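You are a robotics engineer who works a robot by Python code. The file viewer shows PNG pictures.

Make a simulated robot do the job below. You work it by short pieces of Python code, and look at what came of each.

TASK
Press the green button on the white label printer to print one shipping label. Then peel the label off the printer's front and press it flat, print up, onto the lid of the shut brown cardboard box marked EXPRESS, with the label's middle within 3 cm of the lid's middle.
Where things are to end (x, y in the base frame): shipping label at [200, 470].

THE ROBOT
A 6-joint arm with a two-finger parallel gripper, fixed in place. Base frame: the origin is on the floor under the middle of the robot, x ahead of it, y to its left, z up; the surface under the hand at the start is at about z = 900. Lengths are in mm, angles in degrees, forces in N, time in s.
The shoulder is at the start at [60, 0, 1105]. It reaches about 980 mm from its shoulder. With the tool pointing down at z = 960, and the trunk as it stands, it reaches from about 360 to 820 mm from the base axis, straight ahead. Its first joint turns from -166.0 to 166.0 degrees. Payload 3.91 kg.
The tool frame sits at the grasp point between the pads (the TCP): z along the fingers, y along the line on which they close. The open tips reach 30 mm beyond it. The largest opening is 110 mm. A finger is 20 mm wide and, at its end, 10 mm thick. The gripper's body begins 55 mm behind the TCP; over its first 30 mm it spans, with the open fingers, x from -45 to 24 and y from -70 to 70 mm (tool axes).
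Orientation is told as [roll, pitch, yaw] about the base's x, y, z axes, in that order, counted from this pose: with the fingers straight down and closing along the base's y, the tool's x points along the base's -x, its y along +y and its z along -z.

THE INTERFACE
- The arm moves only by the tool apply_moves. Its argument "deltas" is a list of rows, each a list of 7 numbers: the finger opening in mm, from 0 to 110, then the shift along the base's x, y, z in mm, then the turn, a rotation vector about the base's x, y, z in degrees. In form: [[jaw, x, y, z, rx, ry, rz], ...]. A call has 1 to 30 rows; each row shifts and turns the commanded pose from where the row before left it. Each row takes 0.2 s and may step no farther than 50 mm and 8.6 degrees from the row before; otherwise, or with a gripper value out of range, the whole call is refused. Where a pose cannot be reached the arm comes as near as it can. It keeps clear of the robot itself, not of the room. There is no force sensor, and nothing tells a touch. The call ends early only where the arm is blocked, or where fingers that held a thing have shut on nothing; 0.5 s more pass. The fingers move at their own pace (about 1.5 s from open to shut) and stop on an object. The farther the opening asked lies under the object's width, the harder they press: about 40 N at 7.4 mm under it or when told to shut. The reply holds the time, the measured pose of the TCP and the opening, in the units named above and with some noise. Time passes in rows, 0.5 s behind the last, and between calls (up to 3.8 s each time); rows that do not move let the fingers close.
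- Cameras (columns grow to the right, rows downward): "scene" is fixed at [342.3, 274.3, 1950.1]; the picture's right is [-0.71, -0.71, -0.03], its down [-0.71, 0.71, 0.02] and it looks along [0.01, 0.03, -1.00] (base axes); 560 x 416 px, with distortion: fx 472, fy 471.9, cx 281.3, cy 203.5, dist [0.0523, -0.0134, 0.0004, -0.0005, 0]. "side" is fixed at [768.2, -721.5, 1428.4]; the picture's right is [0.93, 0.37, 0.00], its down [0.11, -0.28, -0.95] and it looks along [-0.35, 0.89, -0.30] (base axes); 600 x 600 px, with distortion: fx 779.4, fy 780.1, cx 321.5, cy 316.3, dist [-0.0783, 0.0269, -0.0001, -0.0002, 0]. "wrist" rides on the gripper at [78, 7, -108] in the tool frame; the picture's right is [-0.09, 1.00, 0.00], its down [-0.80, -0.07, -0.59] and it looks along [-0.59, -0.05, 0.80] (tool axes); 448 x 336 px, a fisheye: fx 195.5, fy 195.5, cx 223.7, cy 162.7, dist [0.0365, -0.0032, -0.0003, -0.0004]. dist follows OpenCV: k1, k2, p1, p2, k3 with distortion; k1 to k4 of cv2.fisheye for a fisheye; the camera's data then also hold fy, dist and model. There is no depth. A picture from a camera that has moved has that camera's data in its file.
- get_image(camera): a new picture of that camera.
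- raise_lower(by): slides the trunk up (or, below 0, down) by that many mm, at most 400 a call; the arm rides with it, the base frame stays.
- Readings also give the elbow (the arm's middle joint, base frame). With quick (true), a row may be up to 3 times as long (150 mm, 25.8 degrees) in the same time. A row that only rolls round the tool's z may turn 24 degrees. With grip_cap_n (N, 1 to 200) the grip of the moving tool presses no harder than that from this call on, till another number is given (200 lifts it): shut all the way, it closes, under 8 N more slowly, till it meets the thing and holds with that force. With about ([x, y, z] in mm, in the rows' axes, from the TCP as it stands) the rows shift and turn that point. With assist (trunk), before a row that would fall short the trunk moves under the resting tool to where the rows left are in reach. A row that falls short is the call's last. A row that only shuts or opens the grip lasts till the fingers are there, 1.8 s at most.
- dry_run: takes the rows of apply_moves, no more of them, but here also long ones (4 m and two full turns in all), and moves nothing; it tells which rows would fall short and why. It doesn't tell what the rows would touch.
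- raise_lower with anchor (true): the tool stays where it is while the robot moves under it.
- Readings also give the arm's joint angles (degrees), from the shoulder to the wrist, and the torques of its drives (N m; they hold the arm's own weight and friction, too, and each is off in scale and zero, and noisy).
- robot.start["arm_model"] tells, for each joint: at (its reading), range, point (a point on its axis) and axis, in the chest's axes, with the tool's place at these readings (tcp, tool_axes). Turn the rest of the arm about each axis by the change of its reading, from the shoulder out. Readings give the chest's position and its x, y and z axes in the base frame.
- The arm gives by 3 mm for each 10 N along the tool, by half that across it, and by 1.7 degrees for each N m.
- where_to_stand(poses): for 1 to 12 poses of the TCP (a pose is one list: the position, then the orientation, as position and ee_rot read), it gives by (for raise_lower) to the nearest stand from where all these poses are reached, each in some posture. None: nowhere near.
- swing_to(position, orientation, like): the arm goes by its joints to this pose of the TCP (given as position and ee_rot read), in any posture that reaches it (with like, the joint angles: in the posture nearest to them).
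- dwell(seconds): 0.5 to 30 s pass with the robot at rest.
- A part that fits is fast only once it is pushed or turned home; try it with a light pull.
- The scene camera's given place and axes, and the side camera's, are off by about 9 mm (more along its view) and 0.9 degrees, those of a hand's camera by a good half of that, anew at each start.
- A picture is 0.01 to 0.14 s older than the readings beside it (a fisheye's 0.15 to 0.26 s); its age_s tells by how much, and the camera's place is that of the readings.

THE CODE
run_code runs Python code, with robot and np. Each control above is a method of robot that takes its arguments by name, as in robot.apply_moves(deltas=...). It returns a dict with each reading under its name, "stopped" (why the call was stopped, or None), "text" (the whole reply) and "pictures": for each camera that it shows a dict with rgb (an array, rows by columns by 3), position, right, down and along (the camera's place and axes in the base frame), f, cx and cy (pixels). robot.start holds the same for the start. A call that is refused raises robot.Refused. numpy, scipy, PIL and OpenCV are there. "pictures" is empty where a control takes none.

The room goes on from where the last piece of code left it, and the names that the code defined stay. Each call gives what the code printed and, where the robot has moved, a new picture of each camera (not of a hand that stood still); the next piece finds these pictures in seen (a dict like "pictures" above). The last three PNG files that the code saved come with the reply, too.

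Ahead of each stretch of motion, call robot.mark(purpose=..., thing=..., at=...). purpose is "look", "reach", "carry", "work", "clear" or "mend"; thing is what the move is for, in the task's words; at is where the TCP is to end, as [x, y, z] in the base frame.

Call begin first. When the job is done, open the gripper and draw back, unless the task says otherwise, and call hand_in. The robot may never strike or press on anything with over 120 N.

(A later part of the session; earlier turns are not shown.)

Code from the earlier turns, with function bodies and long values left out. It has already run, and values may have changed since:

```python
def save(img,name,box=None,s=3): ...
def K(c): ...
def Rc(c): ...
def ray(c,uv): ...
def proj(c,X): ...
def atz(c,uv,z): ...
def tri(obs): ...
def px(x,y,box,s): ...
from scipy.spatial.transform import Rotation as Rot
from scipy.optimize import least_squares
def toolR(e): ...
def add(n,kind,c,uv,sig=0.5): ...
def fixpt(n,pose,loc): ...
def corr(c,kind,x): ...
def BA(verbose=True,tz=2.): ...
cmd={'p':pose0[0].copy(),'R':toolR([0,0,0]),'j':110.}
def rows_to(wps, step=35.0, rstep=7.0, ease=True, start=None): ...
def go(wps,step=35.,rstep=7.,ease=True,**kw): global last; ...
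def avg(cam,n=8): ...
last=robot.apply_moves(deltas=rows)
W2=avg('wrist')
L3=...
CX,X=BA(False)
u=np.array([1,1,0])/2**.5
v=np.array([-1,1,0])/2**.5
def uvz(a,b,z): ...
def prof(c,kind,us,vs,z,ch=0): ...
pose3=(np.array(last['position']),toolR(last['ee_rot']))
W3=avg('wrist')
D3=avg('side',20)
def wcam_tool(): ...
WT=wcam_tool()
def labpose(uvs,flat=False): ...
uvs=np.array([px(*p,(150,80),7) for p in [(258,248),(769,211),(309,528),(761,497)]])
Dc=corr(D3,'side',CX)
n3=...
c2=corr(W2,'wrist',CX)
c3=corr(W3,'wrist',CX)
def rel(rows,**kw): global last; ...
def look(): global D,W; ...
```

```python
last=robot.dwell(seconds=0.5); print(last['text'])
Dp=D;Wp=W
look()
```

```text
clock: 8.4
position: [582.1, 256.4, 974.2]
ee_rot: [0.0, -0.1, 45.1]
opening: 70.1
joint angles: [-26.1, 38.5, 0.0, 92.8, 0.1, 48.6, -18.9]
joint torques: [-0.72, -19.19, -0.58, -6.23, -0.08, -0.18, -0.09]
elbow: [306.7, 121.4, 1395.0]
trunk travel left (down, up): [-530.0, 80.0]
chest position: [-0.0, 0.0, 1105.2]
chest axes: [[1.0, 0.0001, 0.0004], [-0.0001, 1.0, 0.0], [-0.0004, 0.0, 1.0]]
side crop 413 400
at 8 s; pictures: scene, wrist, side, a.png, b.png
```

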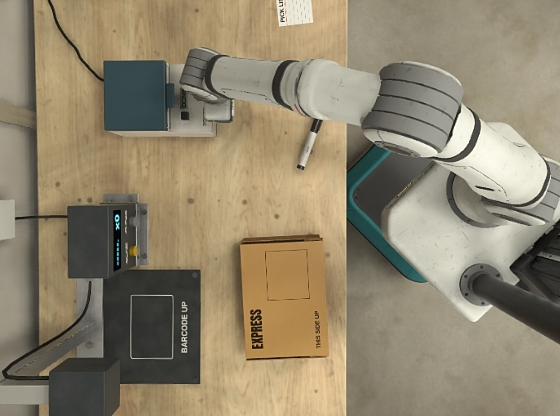

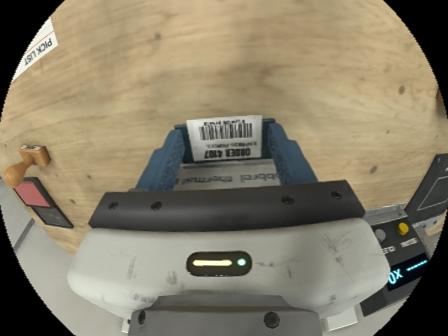

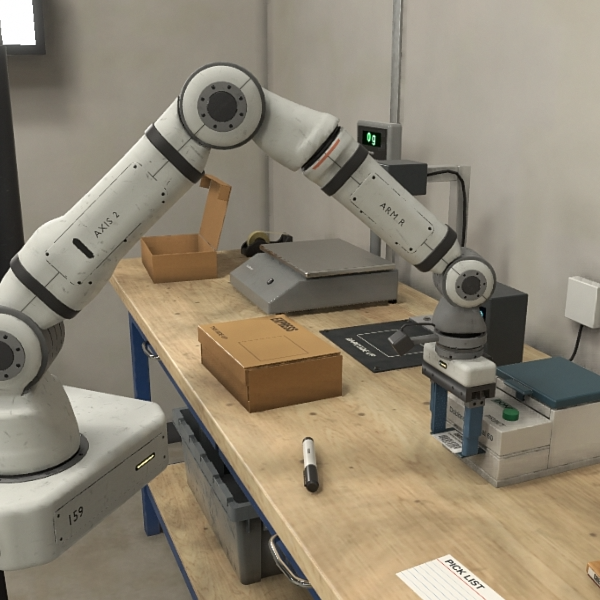

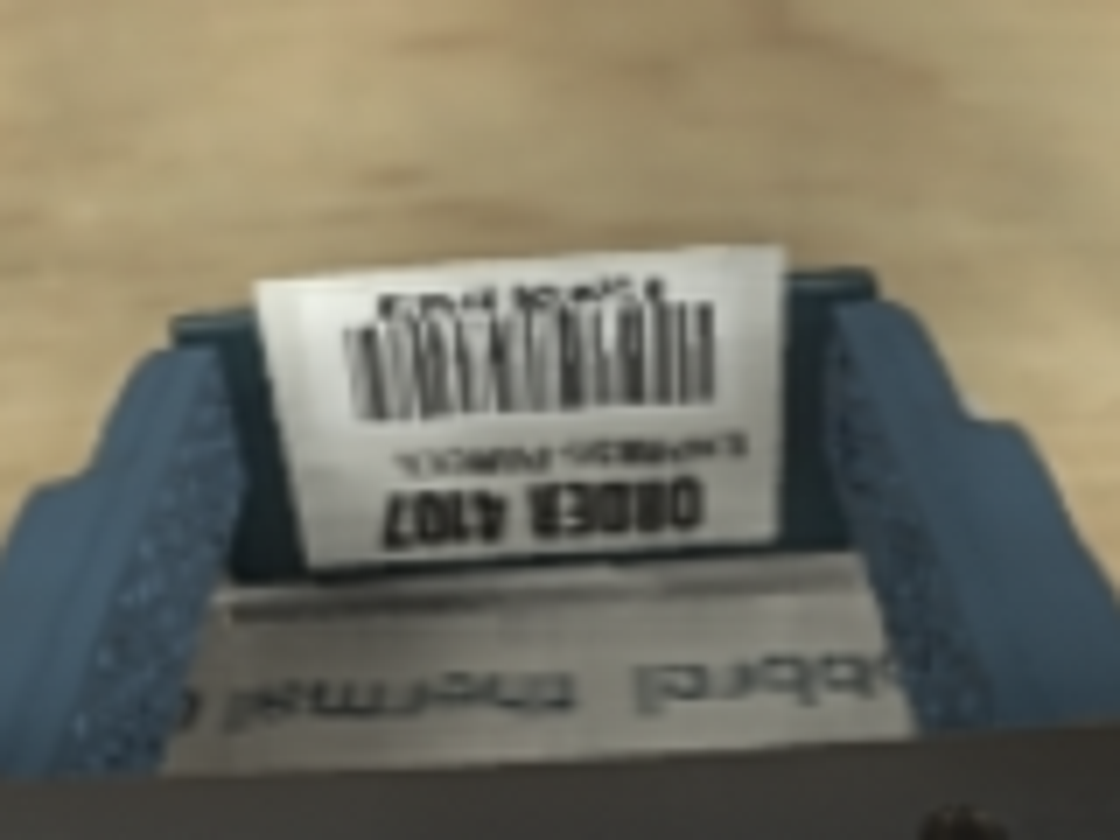

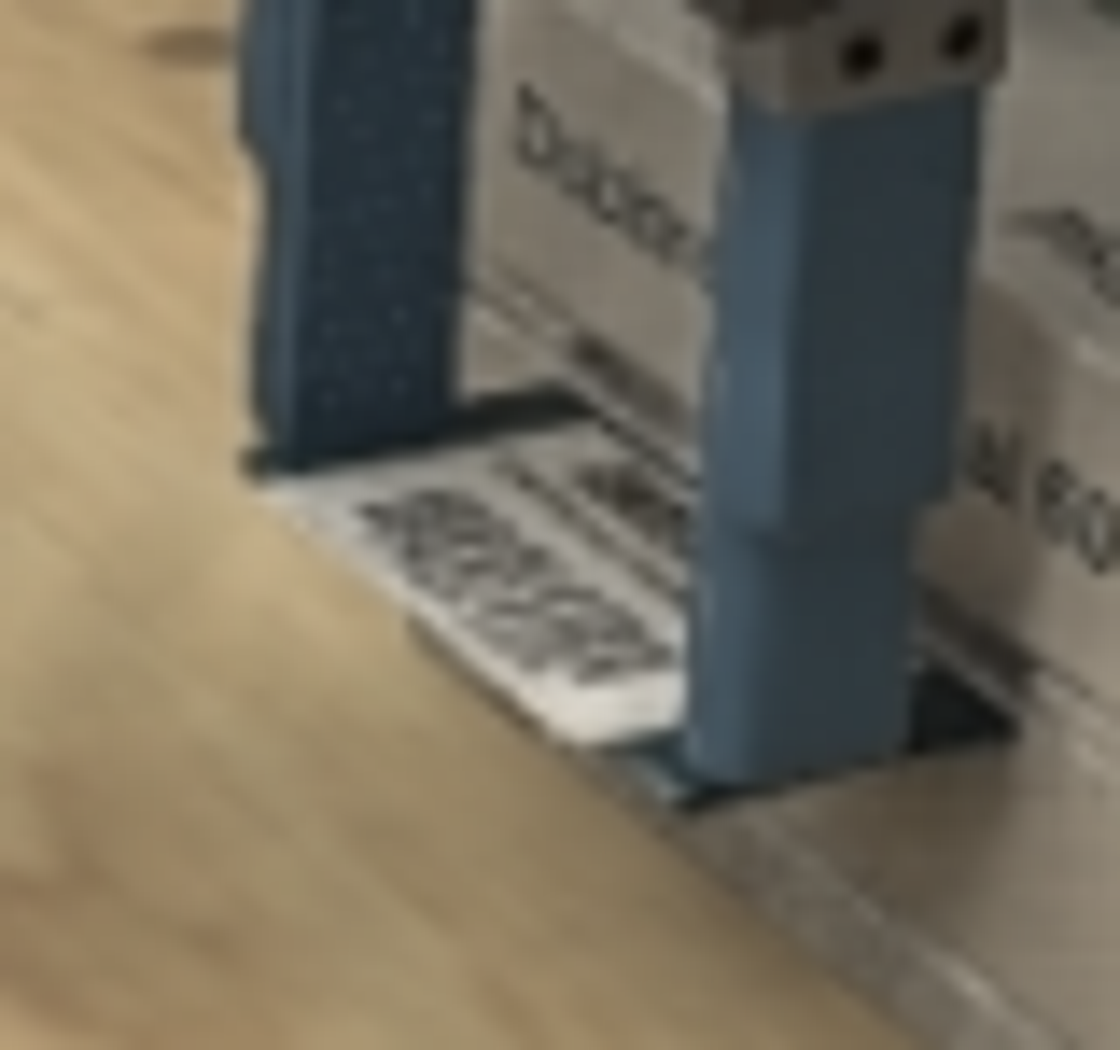

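```python
rel([[52,0,0,1.3,0,0,0],[52,0,0,0,0,0,0],[52,0,0,0,0,0,0],[52,0,0,0,0,0,0],[52,0,0,0,0,0,0],[52,0,0,0,0,0,0]],grip_cap_n=6)
print(last['text'])
look()
```

```text
cmd [580.8 257.1 972.5]
{'stopped': None, 'clock': 9.7, 'position': [582.9, 256.3, 974.4], 'ee_rot': [0.0, 0.0, 45.0], 'opening': 59.4, 'joint torques': [-1.24, -20.76, -0.2, -6.81, 0.02, 0.0, -0.07]}
clock: 9.7
position: [582.9, 256.3, 974.4]
ee_rot: [0.0, 0.0, 45.0]
opening: 59.4
joint angles: [-26.1, 38.5, 0.0, 92.7, 0.0, 48.7, -18.9]
joint torques: [-1.24, -20.76, -0.2, -6.81, 0.02, 0.0, -0.07]
elbow: [306.7, 121.4, 1395.0]
joints allow a turn about the tool's z of: [190.0, -150.0]
trunk travel left (down, up): [-530.0, 80.0]
chest position: [0.2, 0.6, 1106.1]
chest axes: [[1.0, 0.0001, 0.0], [-0.0001, 1.0, 0.0], [0.0, 0.0, 1.0]]
side crop 413 400
at 10 s; pictures: scene, wrist, side, a.png, b.png
```

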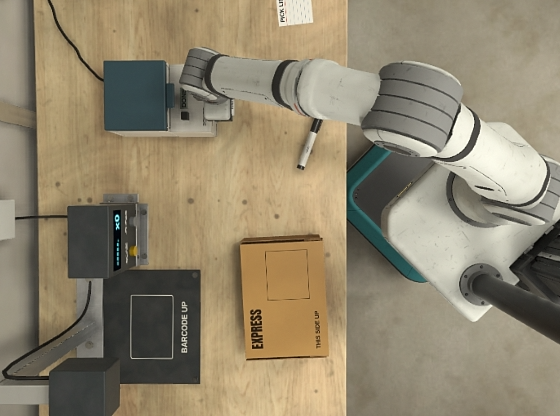

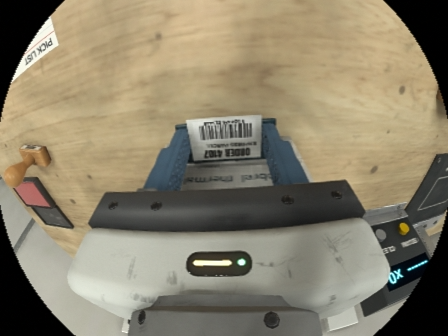

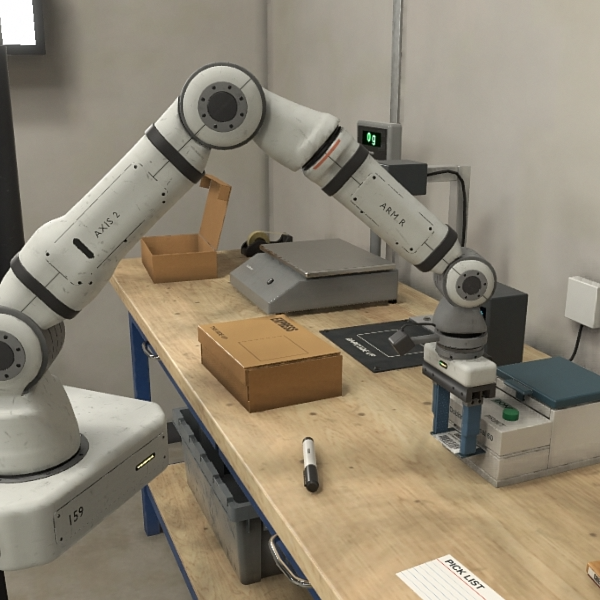

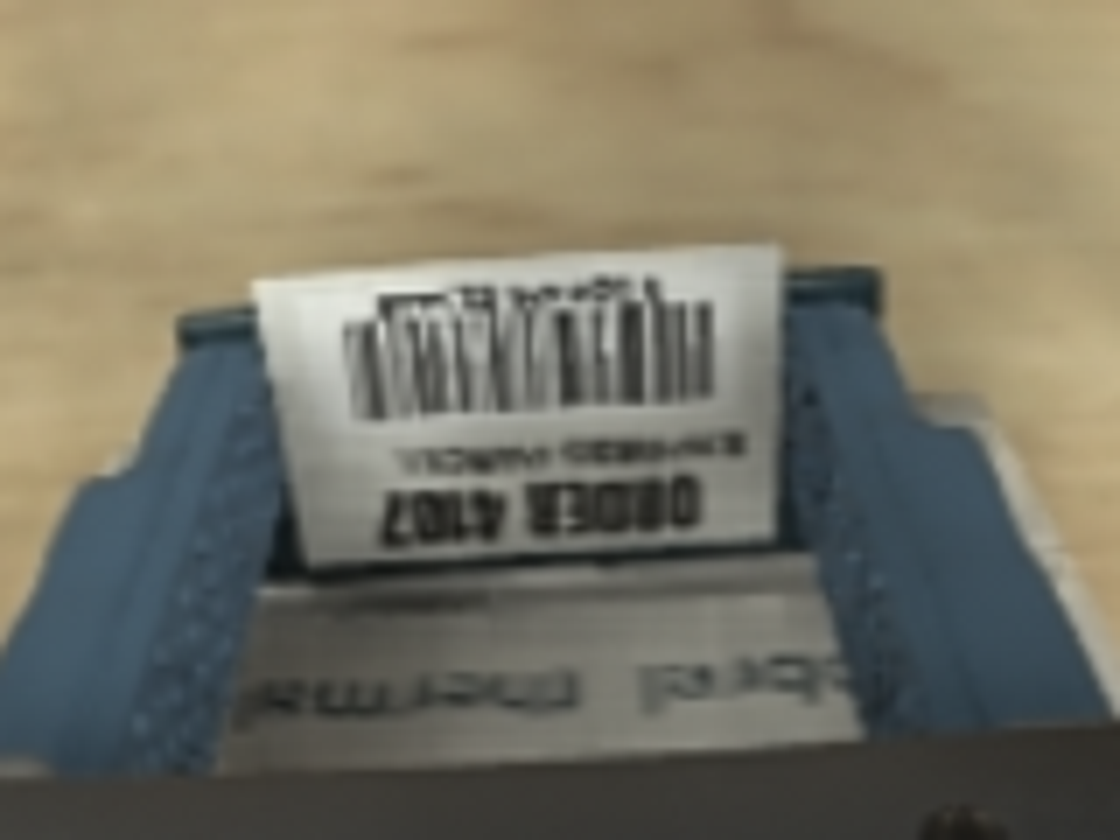

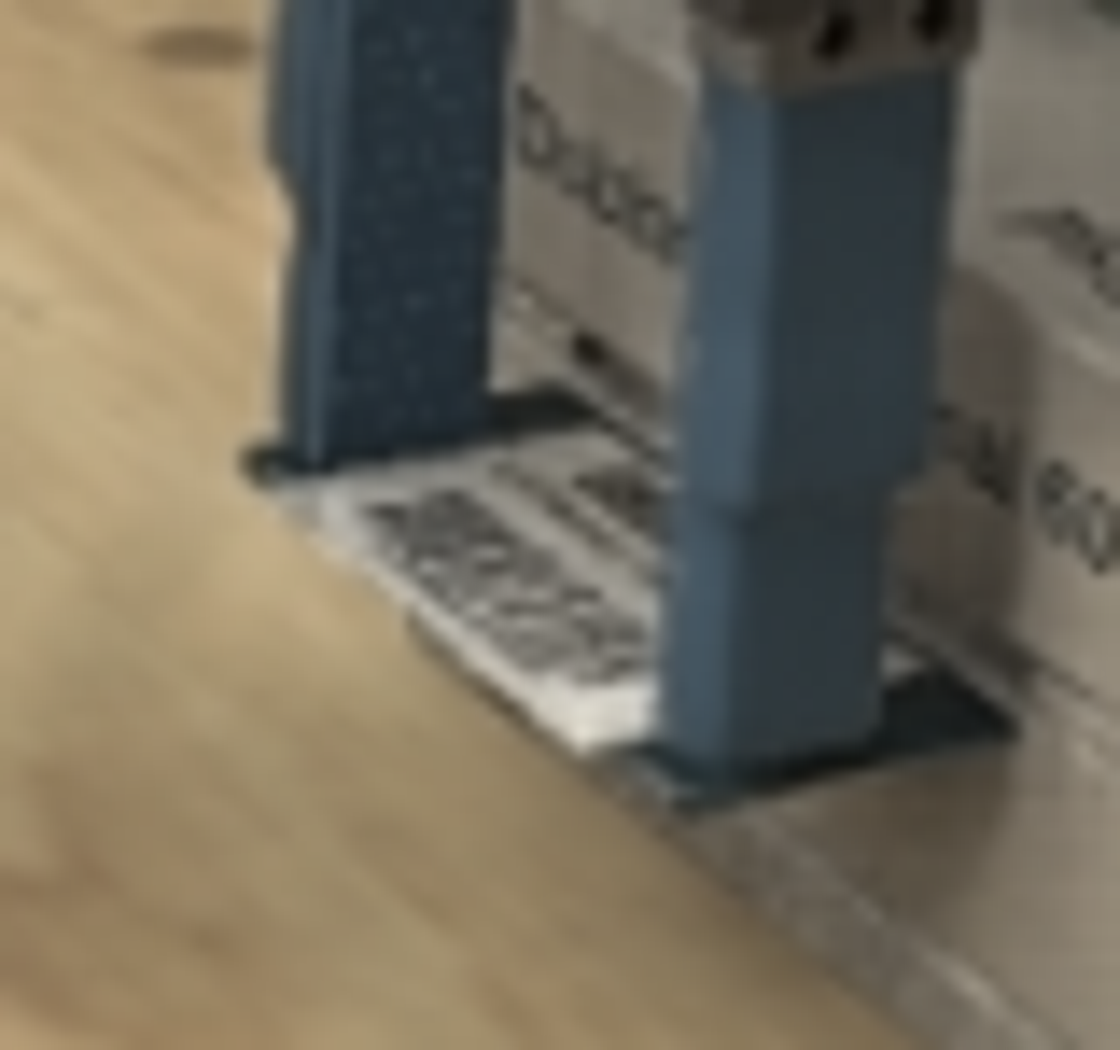

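```python
robot.mark(purpose='work',thing='shipping label',at=[578,252,988])
rel([[52,0,0,2,0,0,0],[52,-.5,-.5,2,0,0,0],[52,-1,-1,3,0,0,0],[52,-1.5,-1.5,4,0,0,0],[52,-1.5,-1.5,4,0,0,0],[52,0,0,0,0,0,0]])
look()
```

```text
cmd [576.3 252.6 987.5]
{'stopped': None, 'clock': 11.1, 'position': [578.0, 252.6, 989.1], 'ee_rot': [0.0, -0.1, 45.0], 'opening': 59.4, 'joint torques': [-0.86, -22.45, -0.53, -7.23, 0.02, -0.02, -0.04]}
side crop 410 391
at 11 s; pictures: scene, wrist, side, a.png, b.png
```

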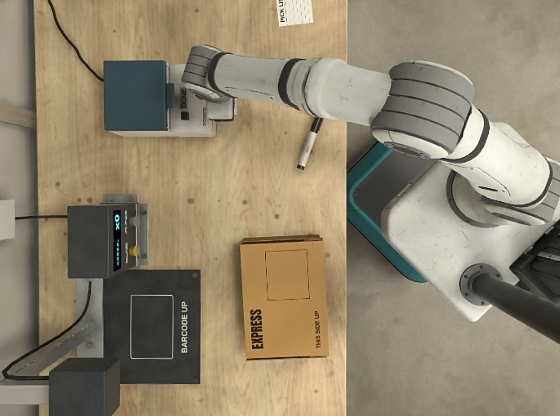

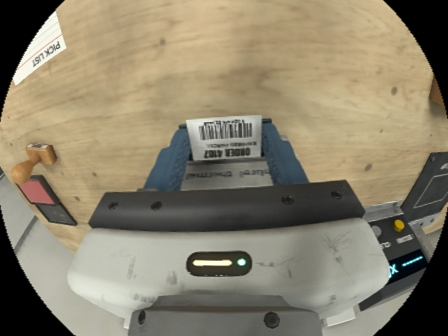

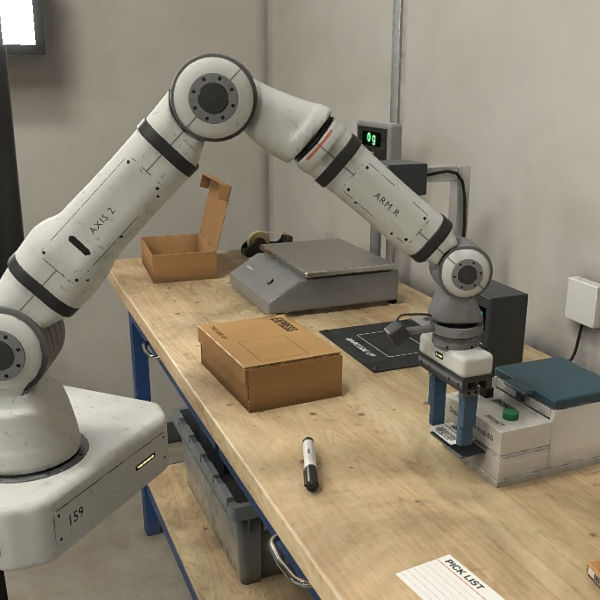

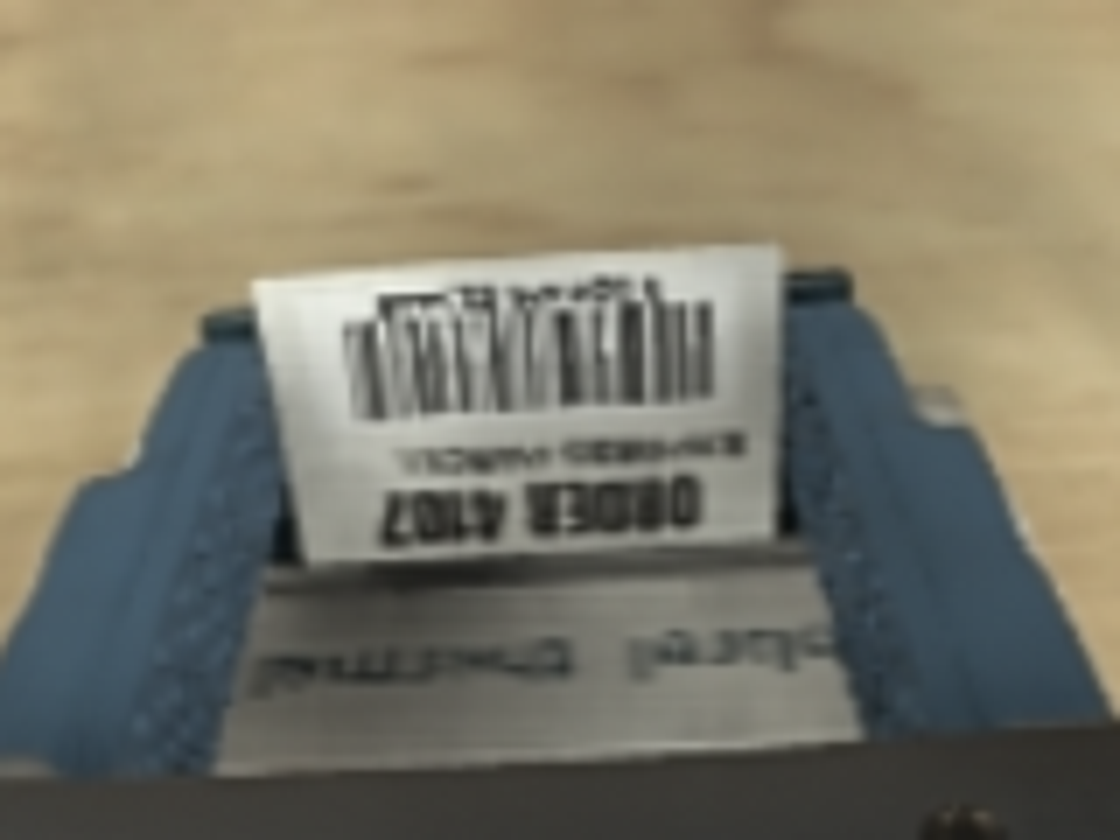

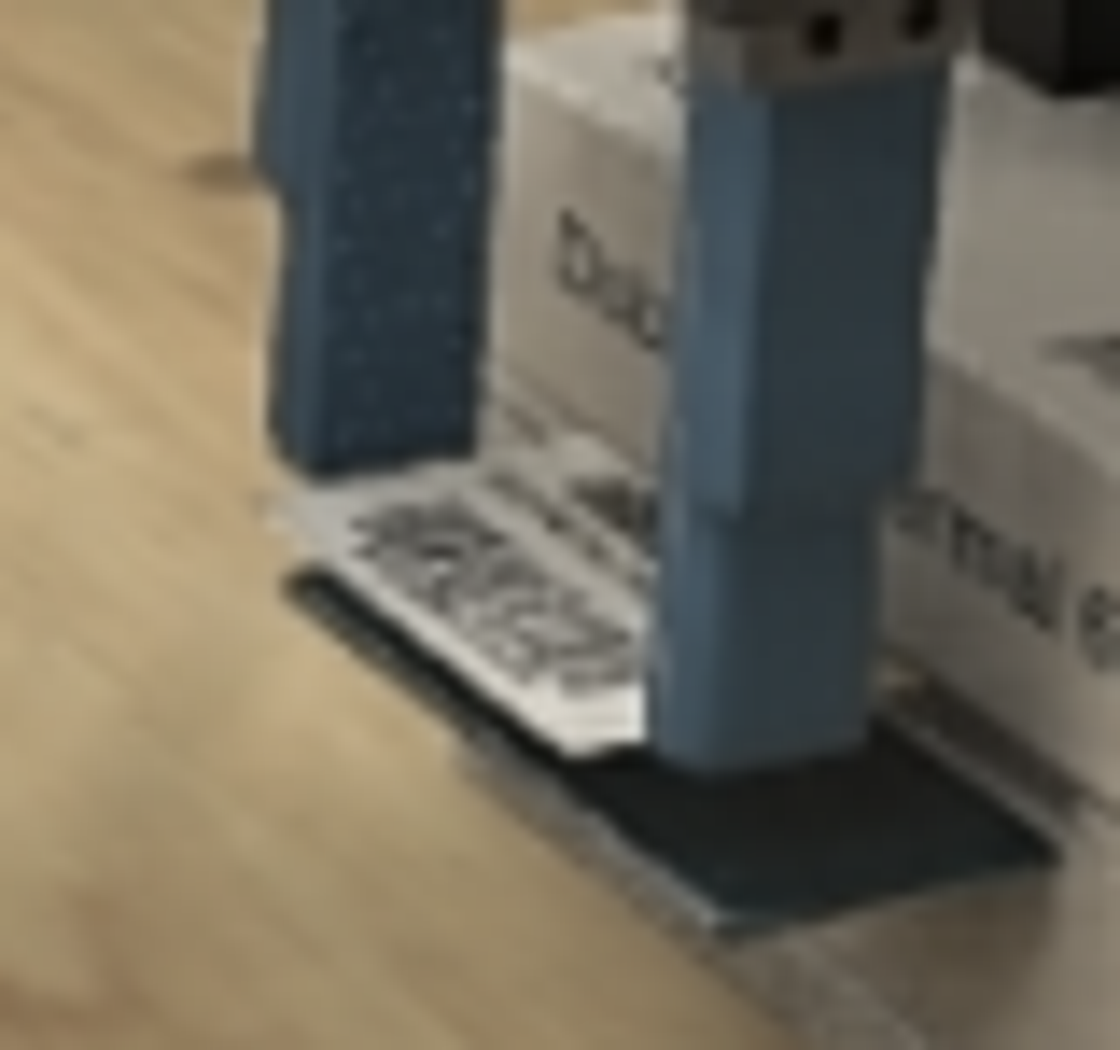

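```python
M=np.mean([X[n] for n in ['lid FR','lid BR','lid BL','lid FL']],0); print(M)
Rl=Rot.from_euler('z',2.7,degrees=True).as_matrix()@cmd['R']
off=np.array([1.5,0,1.])
tg=np.array([M[0],M[1],1022.])-off
robot.mark(purpose='carry',thing='shipping label',at=[M[0],M[1],1009])
wp=[([562,248,1015],cmd['R'],52),([525,262,1043],cmd['R'],52),([470,295,1055],cmd['R'],52),(tg+[50,-31,33],Rl,52),(tg+[12,-7,20],Rl,52),(tg,Rl,52)]
print(robot.dry_run(deltas=rows_to(wp,step=26))['text'])
go(wp,step=26)
look()
```

```text
[197.5 462.6 977.2]
every row is in reach
cmd [ 196.   462.6 1021. ] 20 rows
clock: 15.6
position: [197.4, 461.5, 1022.2]
ee_rot: [0.2, -0.3, 47.7]
opening: 59.4
joint angles: [-73.4, 22.9, 0.0, 111.5, 0.1, 45.4, 25.6]
joint torques: [-0.67, -17.5, -0.17, -6.72, 0.05, -0.07, -0.07]
elbow: [113.8, 180.7, 1459.8]
joints allow a turn about the tool's z of: [140.0, -190.0]
trunk travel left (down, up): [-530.0, 80.0]
chest position: [0.3, 0.7, 1106.1]
chest axes: [[1.0, 0.0001, -0.0001], [-0.0001, 1.0, -0.0001], [0.0001, 0.0001, 1.0]]
side crop 224 289
at 16 s; pictures: scene, wrist, side, a.png, b.png
```

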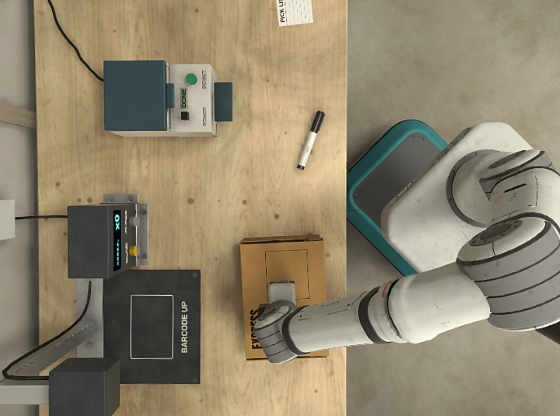

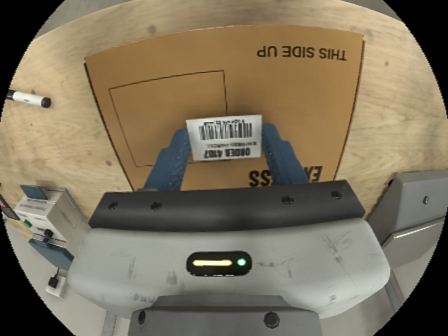

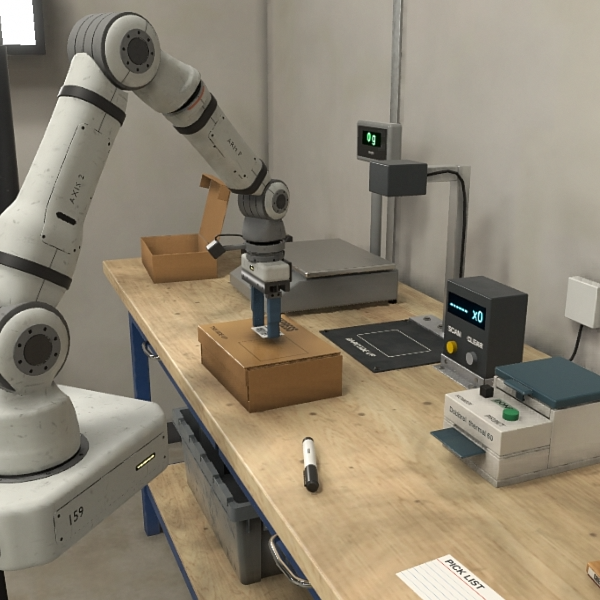

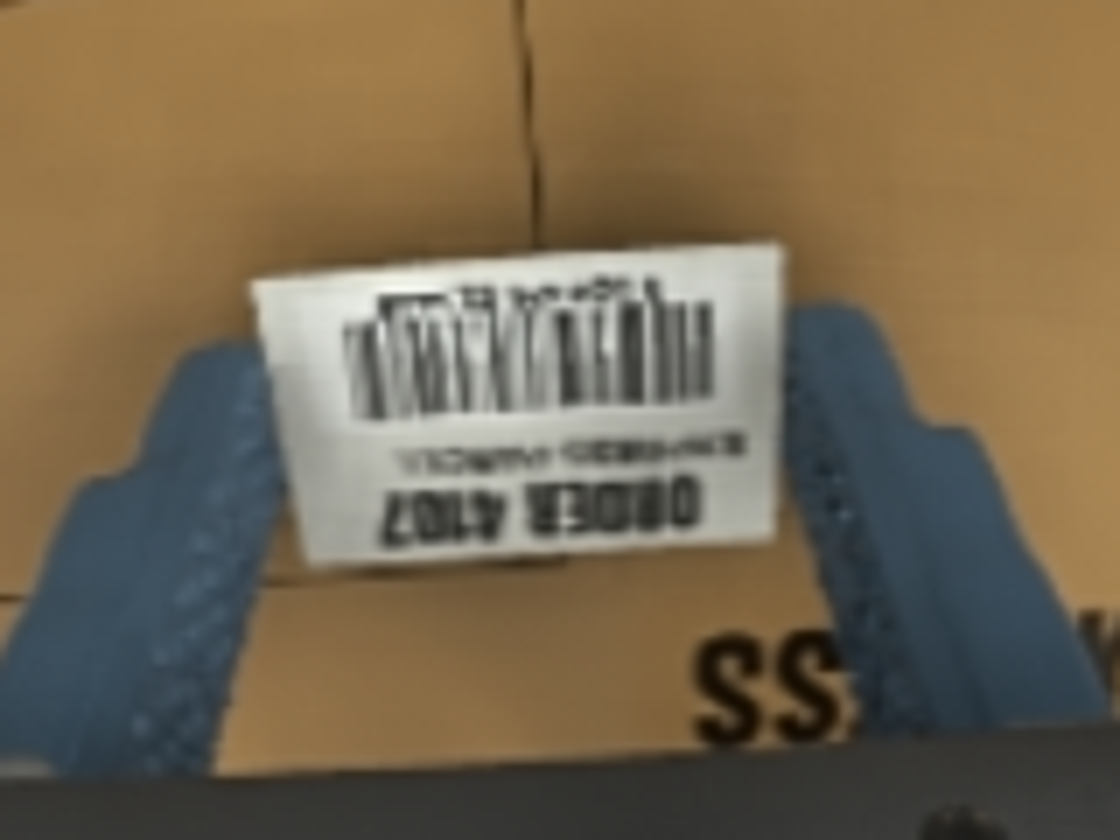

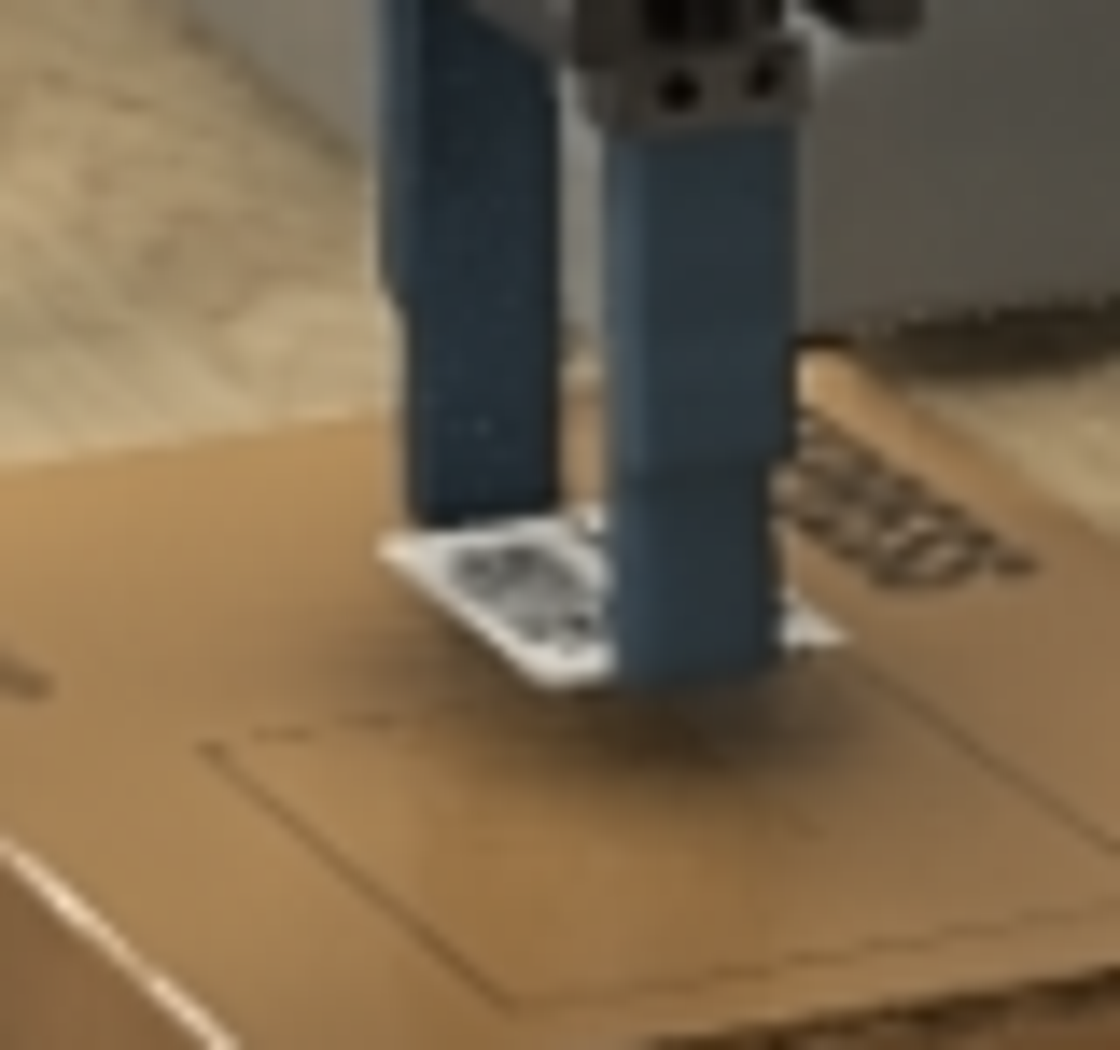

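```python
W4=W;D4=D
c=corr(W4,'wrist',CX)
o={'lid FR':(84.5,57),'lid FL':(363,35),'sq1':(109,88.5),'sq4':(223.5,70.5)}
for z in (977,979,981):
    Q={k:atz(c,p,z) for k,p in o.items()}
    print(z,{k:Q[k]-X[k] for k in Q},np.linalg.norm(Q['lid FR']-Q['lid FL']),np.linalg.norm(X['lid FR']-X['lid FL']))
save(W4['rgb'],'c.png',(60,10,390,200),4)
```

```text
977 {'lid FR': array([-4. ,  4.8, -0.2]), 'lid FL': array([ 0.5,  2.7, -0.6]), 'sq1': array([-4.4,  4.7, -0.6]), 'sq4': array([-2.5,  3.3, -0.5])} 233.00079013129712 237.7912431563511
979 {'lid FR': array([-5.1,  5.9,  1.8]), 'lid FL': array([1.6, 1.7, 1.4]), 'sq1': array([-5.6,  5.3,  1.4]), 'sq4': array([-2.8,  3.1,  1.5])} 229.96426815321064 237.7912431563511
981 {'lid FR': array([-6.2,  7. ,  3.8]), 'lid FL': array([2.8, 0.8, 3.4]), 'sq1': array([-6.9,  6. ,  3.4]), 'sq4': array([-3. ,  2.9,  3.5])} 226.9277461751241 237.7912431563511
at 16 s; pictures: c.png
```

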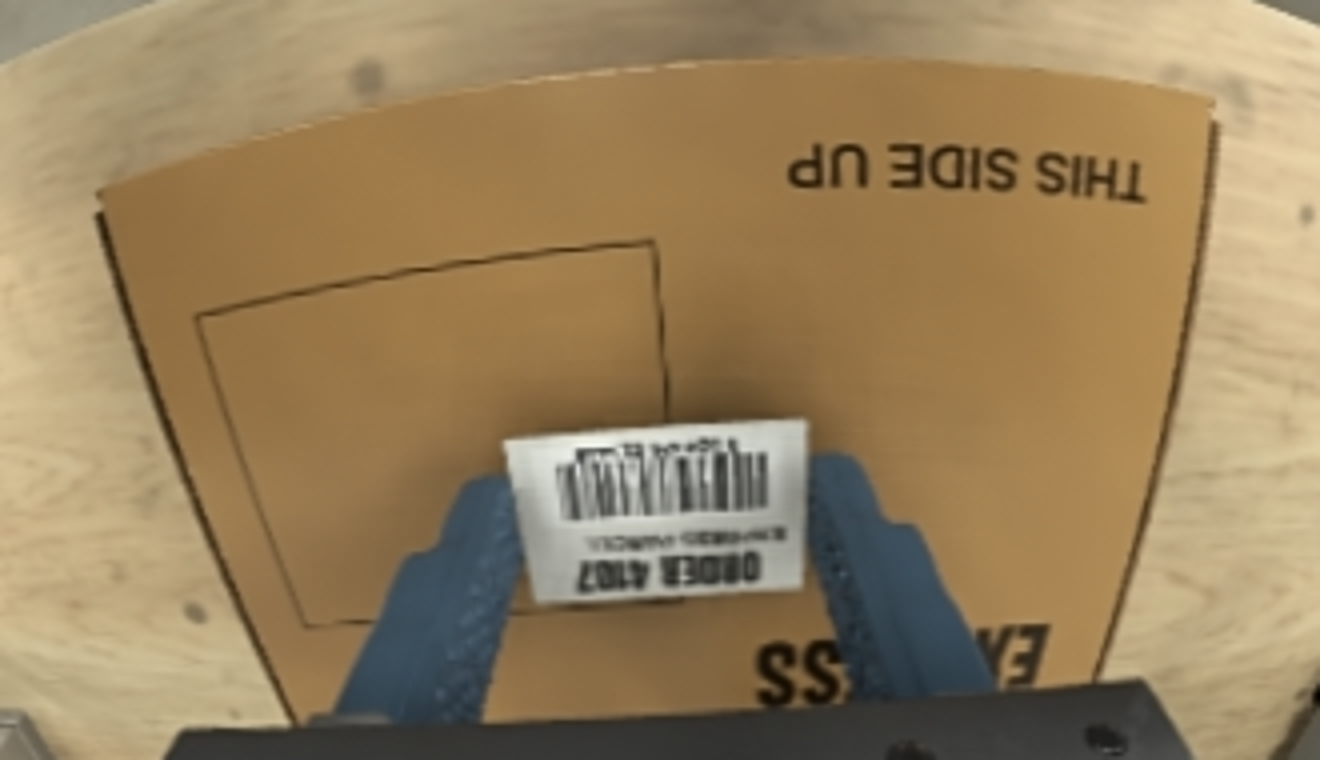

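```python
rel([[52,-1,2.5,-6,-.15,.15,0],[52,-.5,1,-4.5,0,0,0],[52,0,0,-3.2,0,0,0],[52,0,0,0,0,0,0],[52,0,0,0,0,0,0]])
look()
```

```text
cmd [ 194.5  466.1 1007.3]
{'stopped': None, 'clock': 16.7, 'position': [195.6, 465.9, 1009.2], 'ee_rot': [0.1, 0.3, 47.7], 'opening': 59.4, 'joint torques': [-0.87, -16.5, -0.17, -6.09, -0.25, 0.14, -0.01]}
side crop 225 296
at 17 s; pictures: scene, wrist, side, a.png, b.png
```

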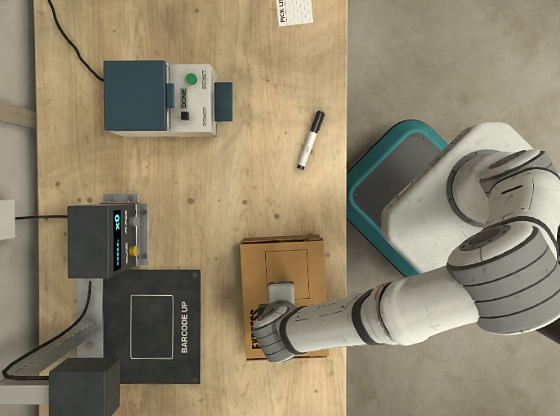

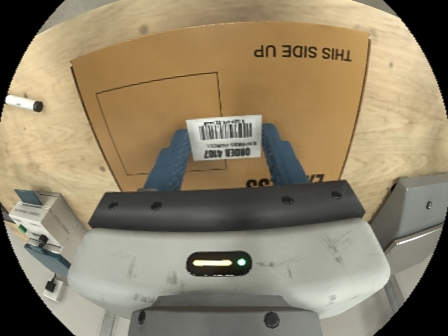

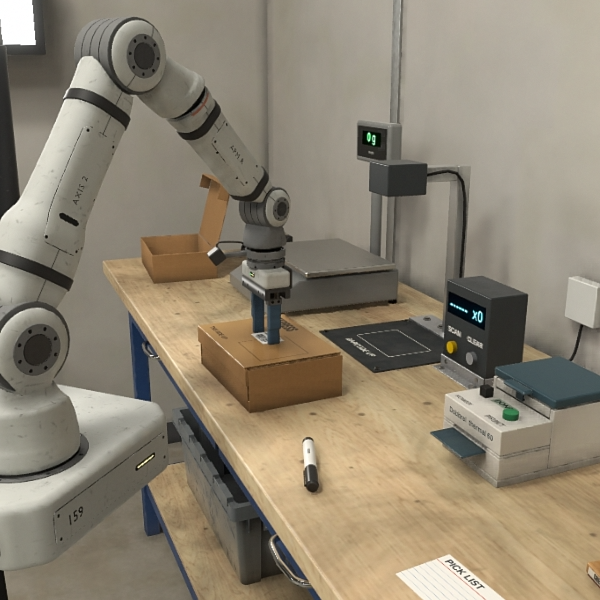

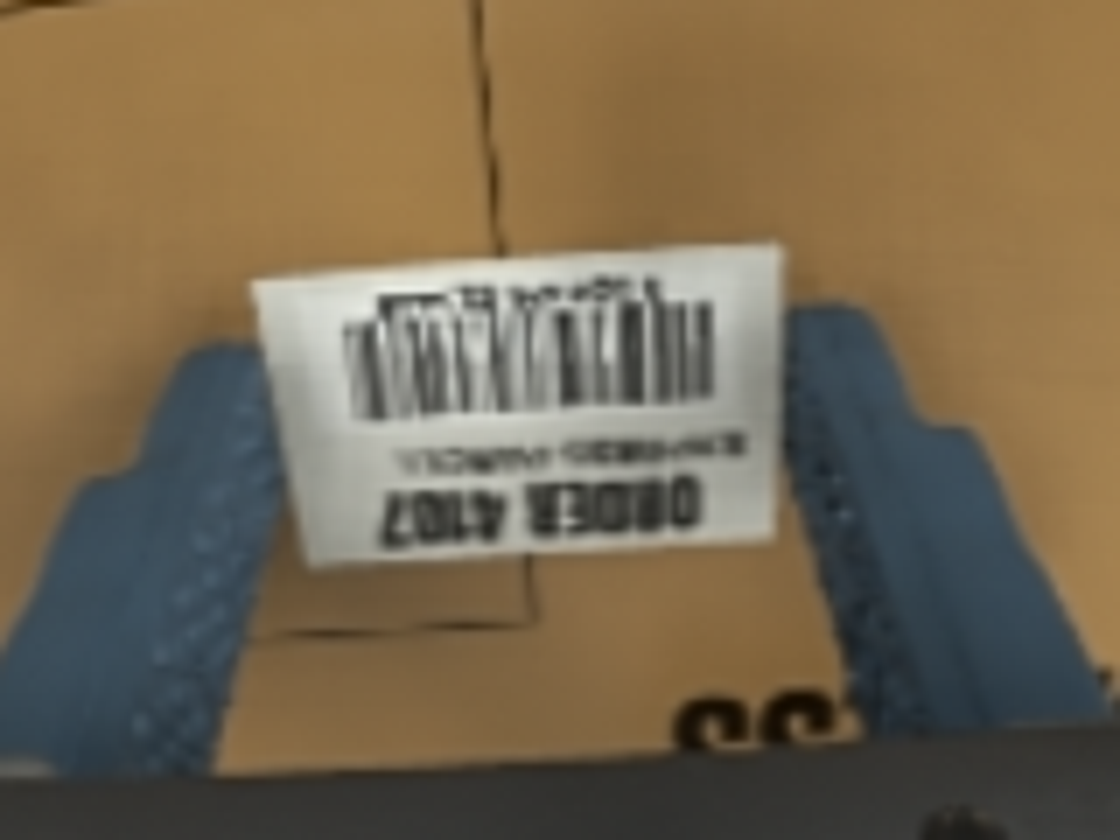

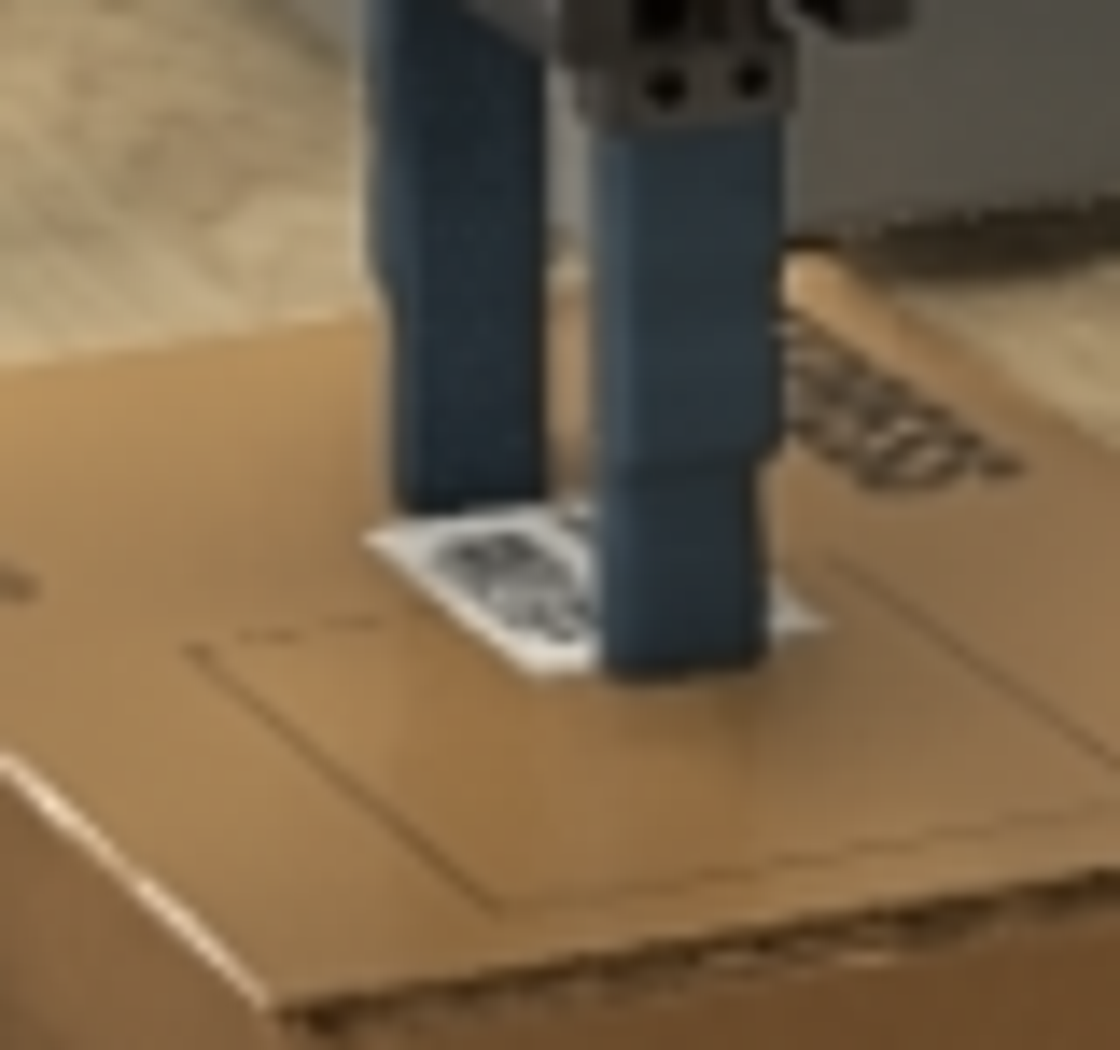

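```python
robot.mark(purpose='clear',thing='shipping label',at=[196,466,1022])
rel([[68,0,0,0,0,0,0],[68,0,0,4,0,0,0],[68,.5,.5,9,0,0,0]])
look()
```

```text
cmd [ 195.   466.6 1020.3]
{'stopped': None, 'clock': 18.1, 'position': [196.6, 465.7, 1021.3], 'ee_rot': [0.2, 0.2, 47.7], 'opening': 68.6, 'joint torques': [-1.24, -16.95, -0.59, -7.3, 0.07, 0.11, -0.09]}
side crop 225 289
at 18 s; pictures: scene, wrist, side, a.png, b.png
```

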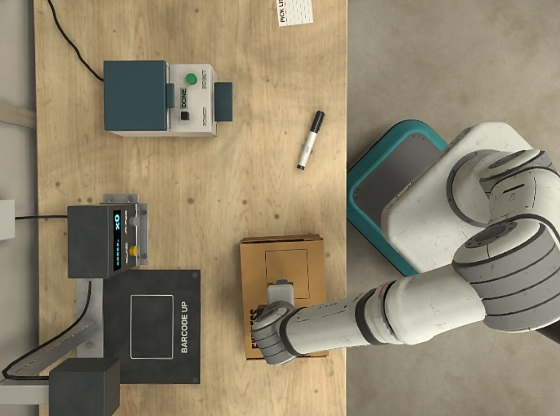

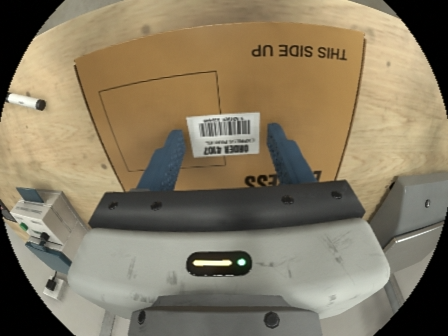

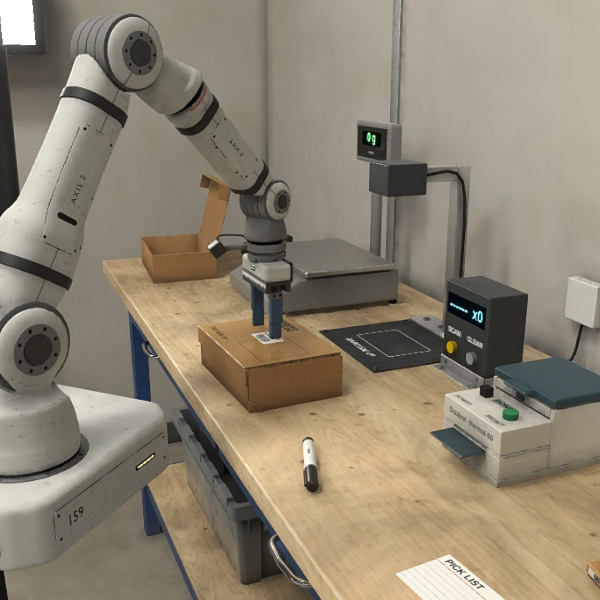

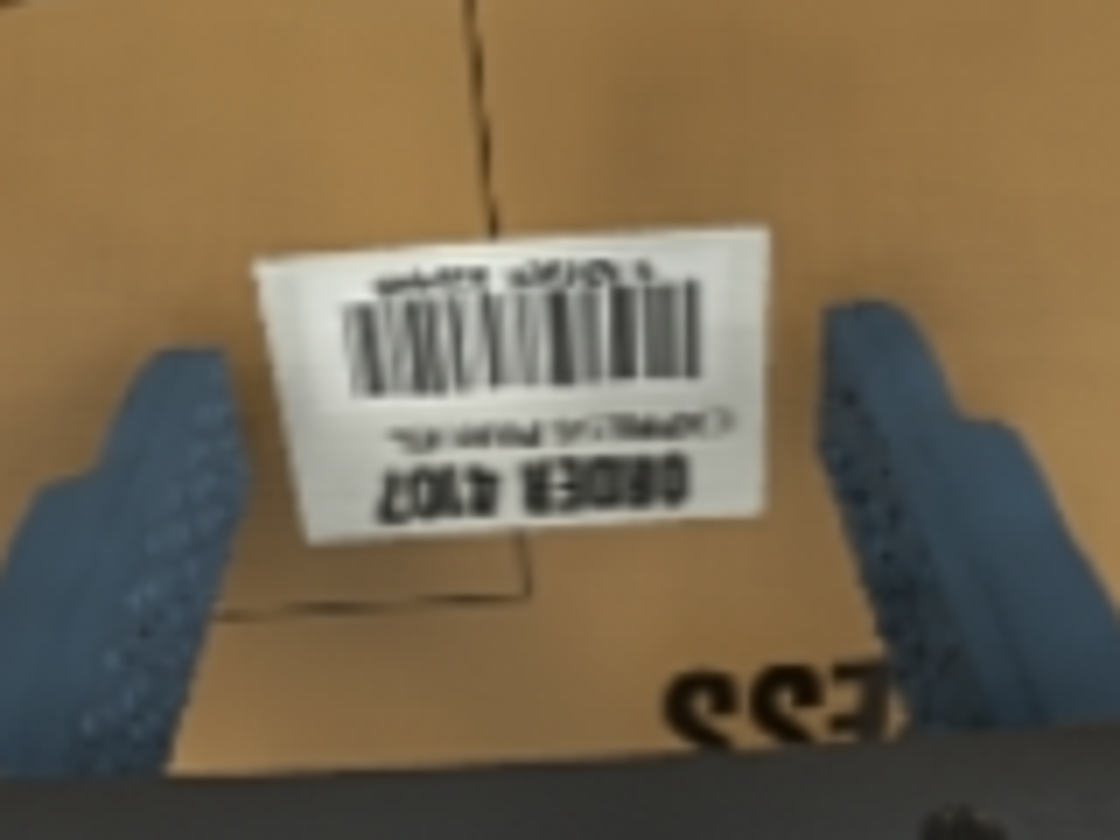

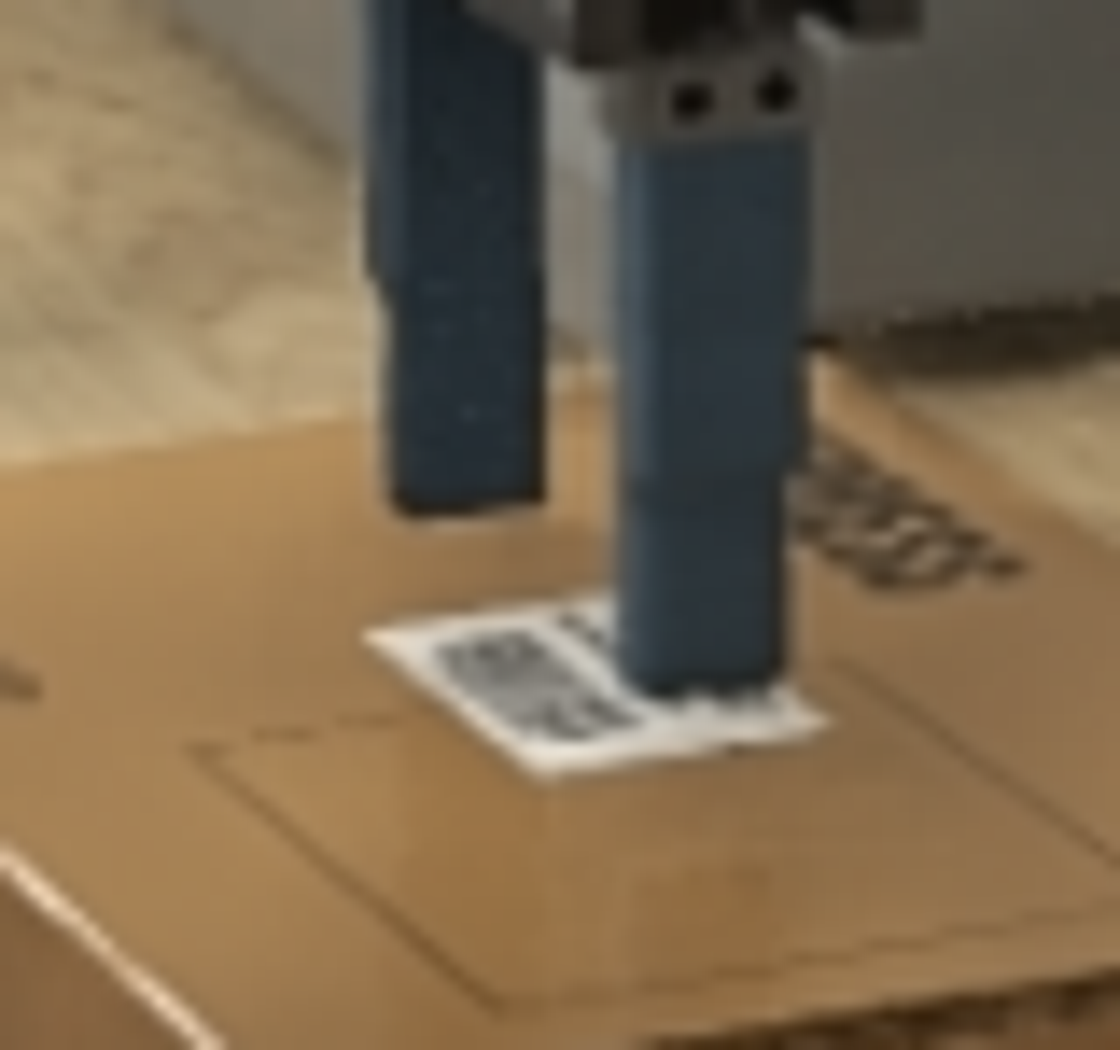

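```python
robot.mark(purpose='work',thing='shipping label',at=[197,466,1010])
rel([[0,.2,.2,-1,0,0,0],[0,.2,.2,-1,0,0,0],[0,.1,.1,-1.5,0,0,0],[0,0,0,-1.5,0,0,0],[0,0,0,-1.5,0,0,0],[0,0,0,-2,0,0,0],[0,0,0,-3,0,0,0],[0,0,0,-3,0,0,0],[0,0,0,-2,0,0,0]]+[[0,0,0,0,0,0,0]]*5,grip_cap_n=200)
look()
```

```text
cmd [ 195.5  467.1 1003.8]
{'stopped': None, 'clock': 21.0, 'position': [196.8, 467.0, 1008.3], 'ee_rot': [0.4, 0.1, 47.6], 'opening': 0.0, 'joint torques': [0.0, -11.86, -0.4, -3.4, -0.25, 0.05, -0.03]}
side crop 226 296
at 21 s; pictures: scene, wrist, side, a.png, b.png
```

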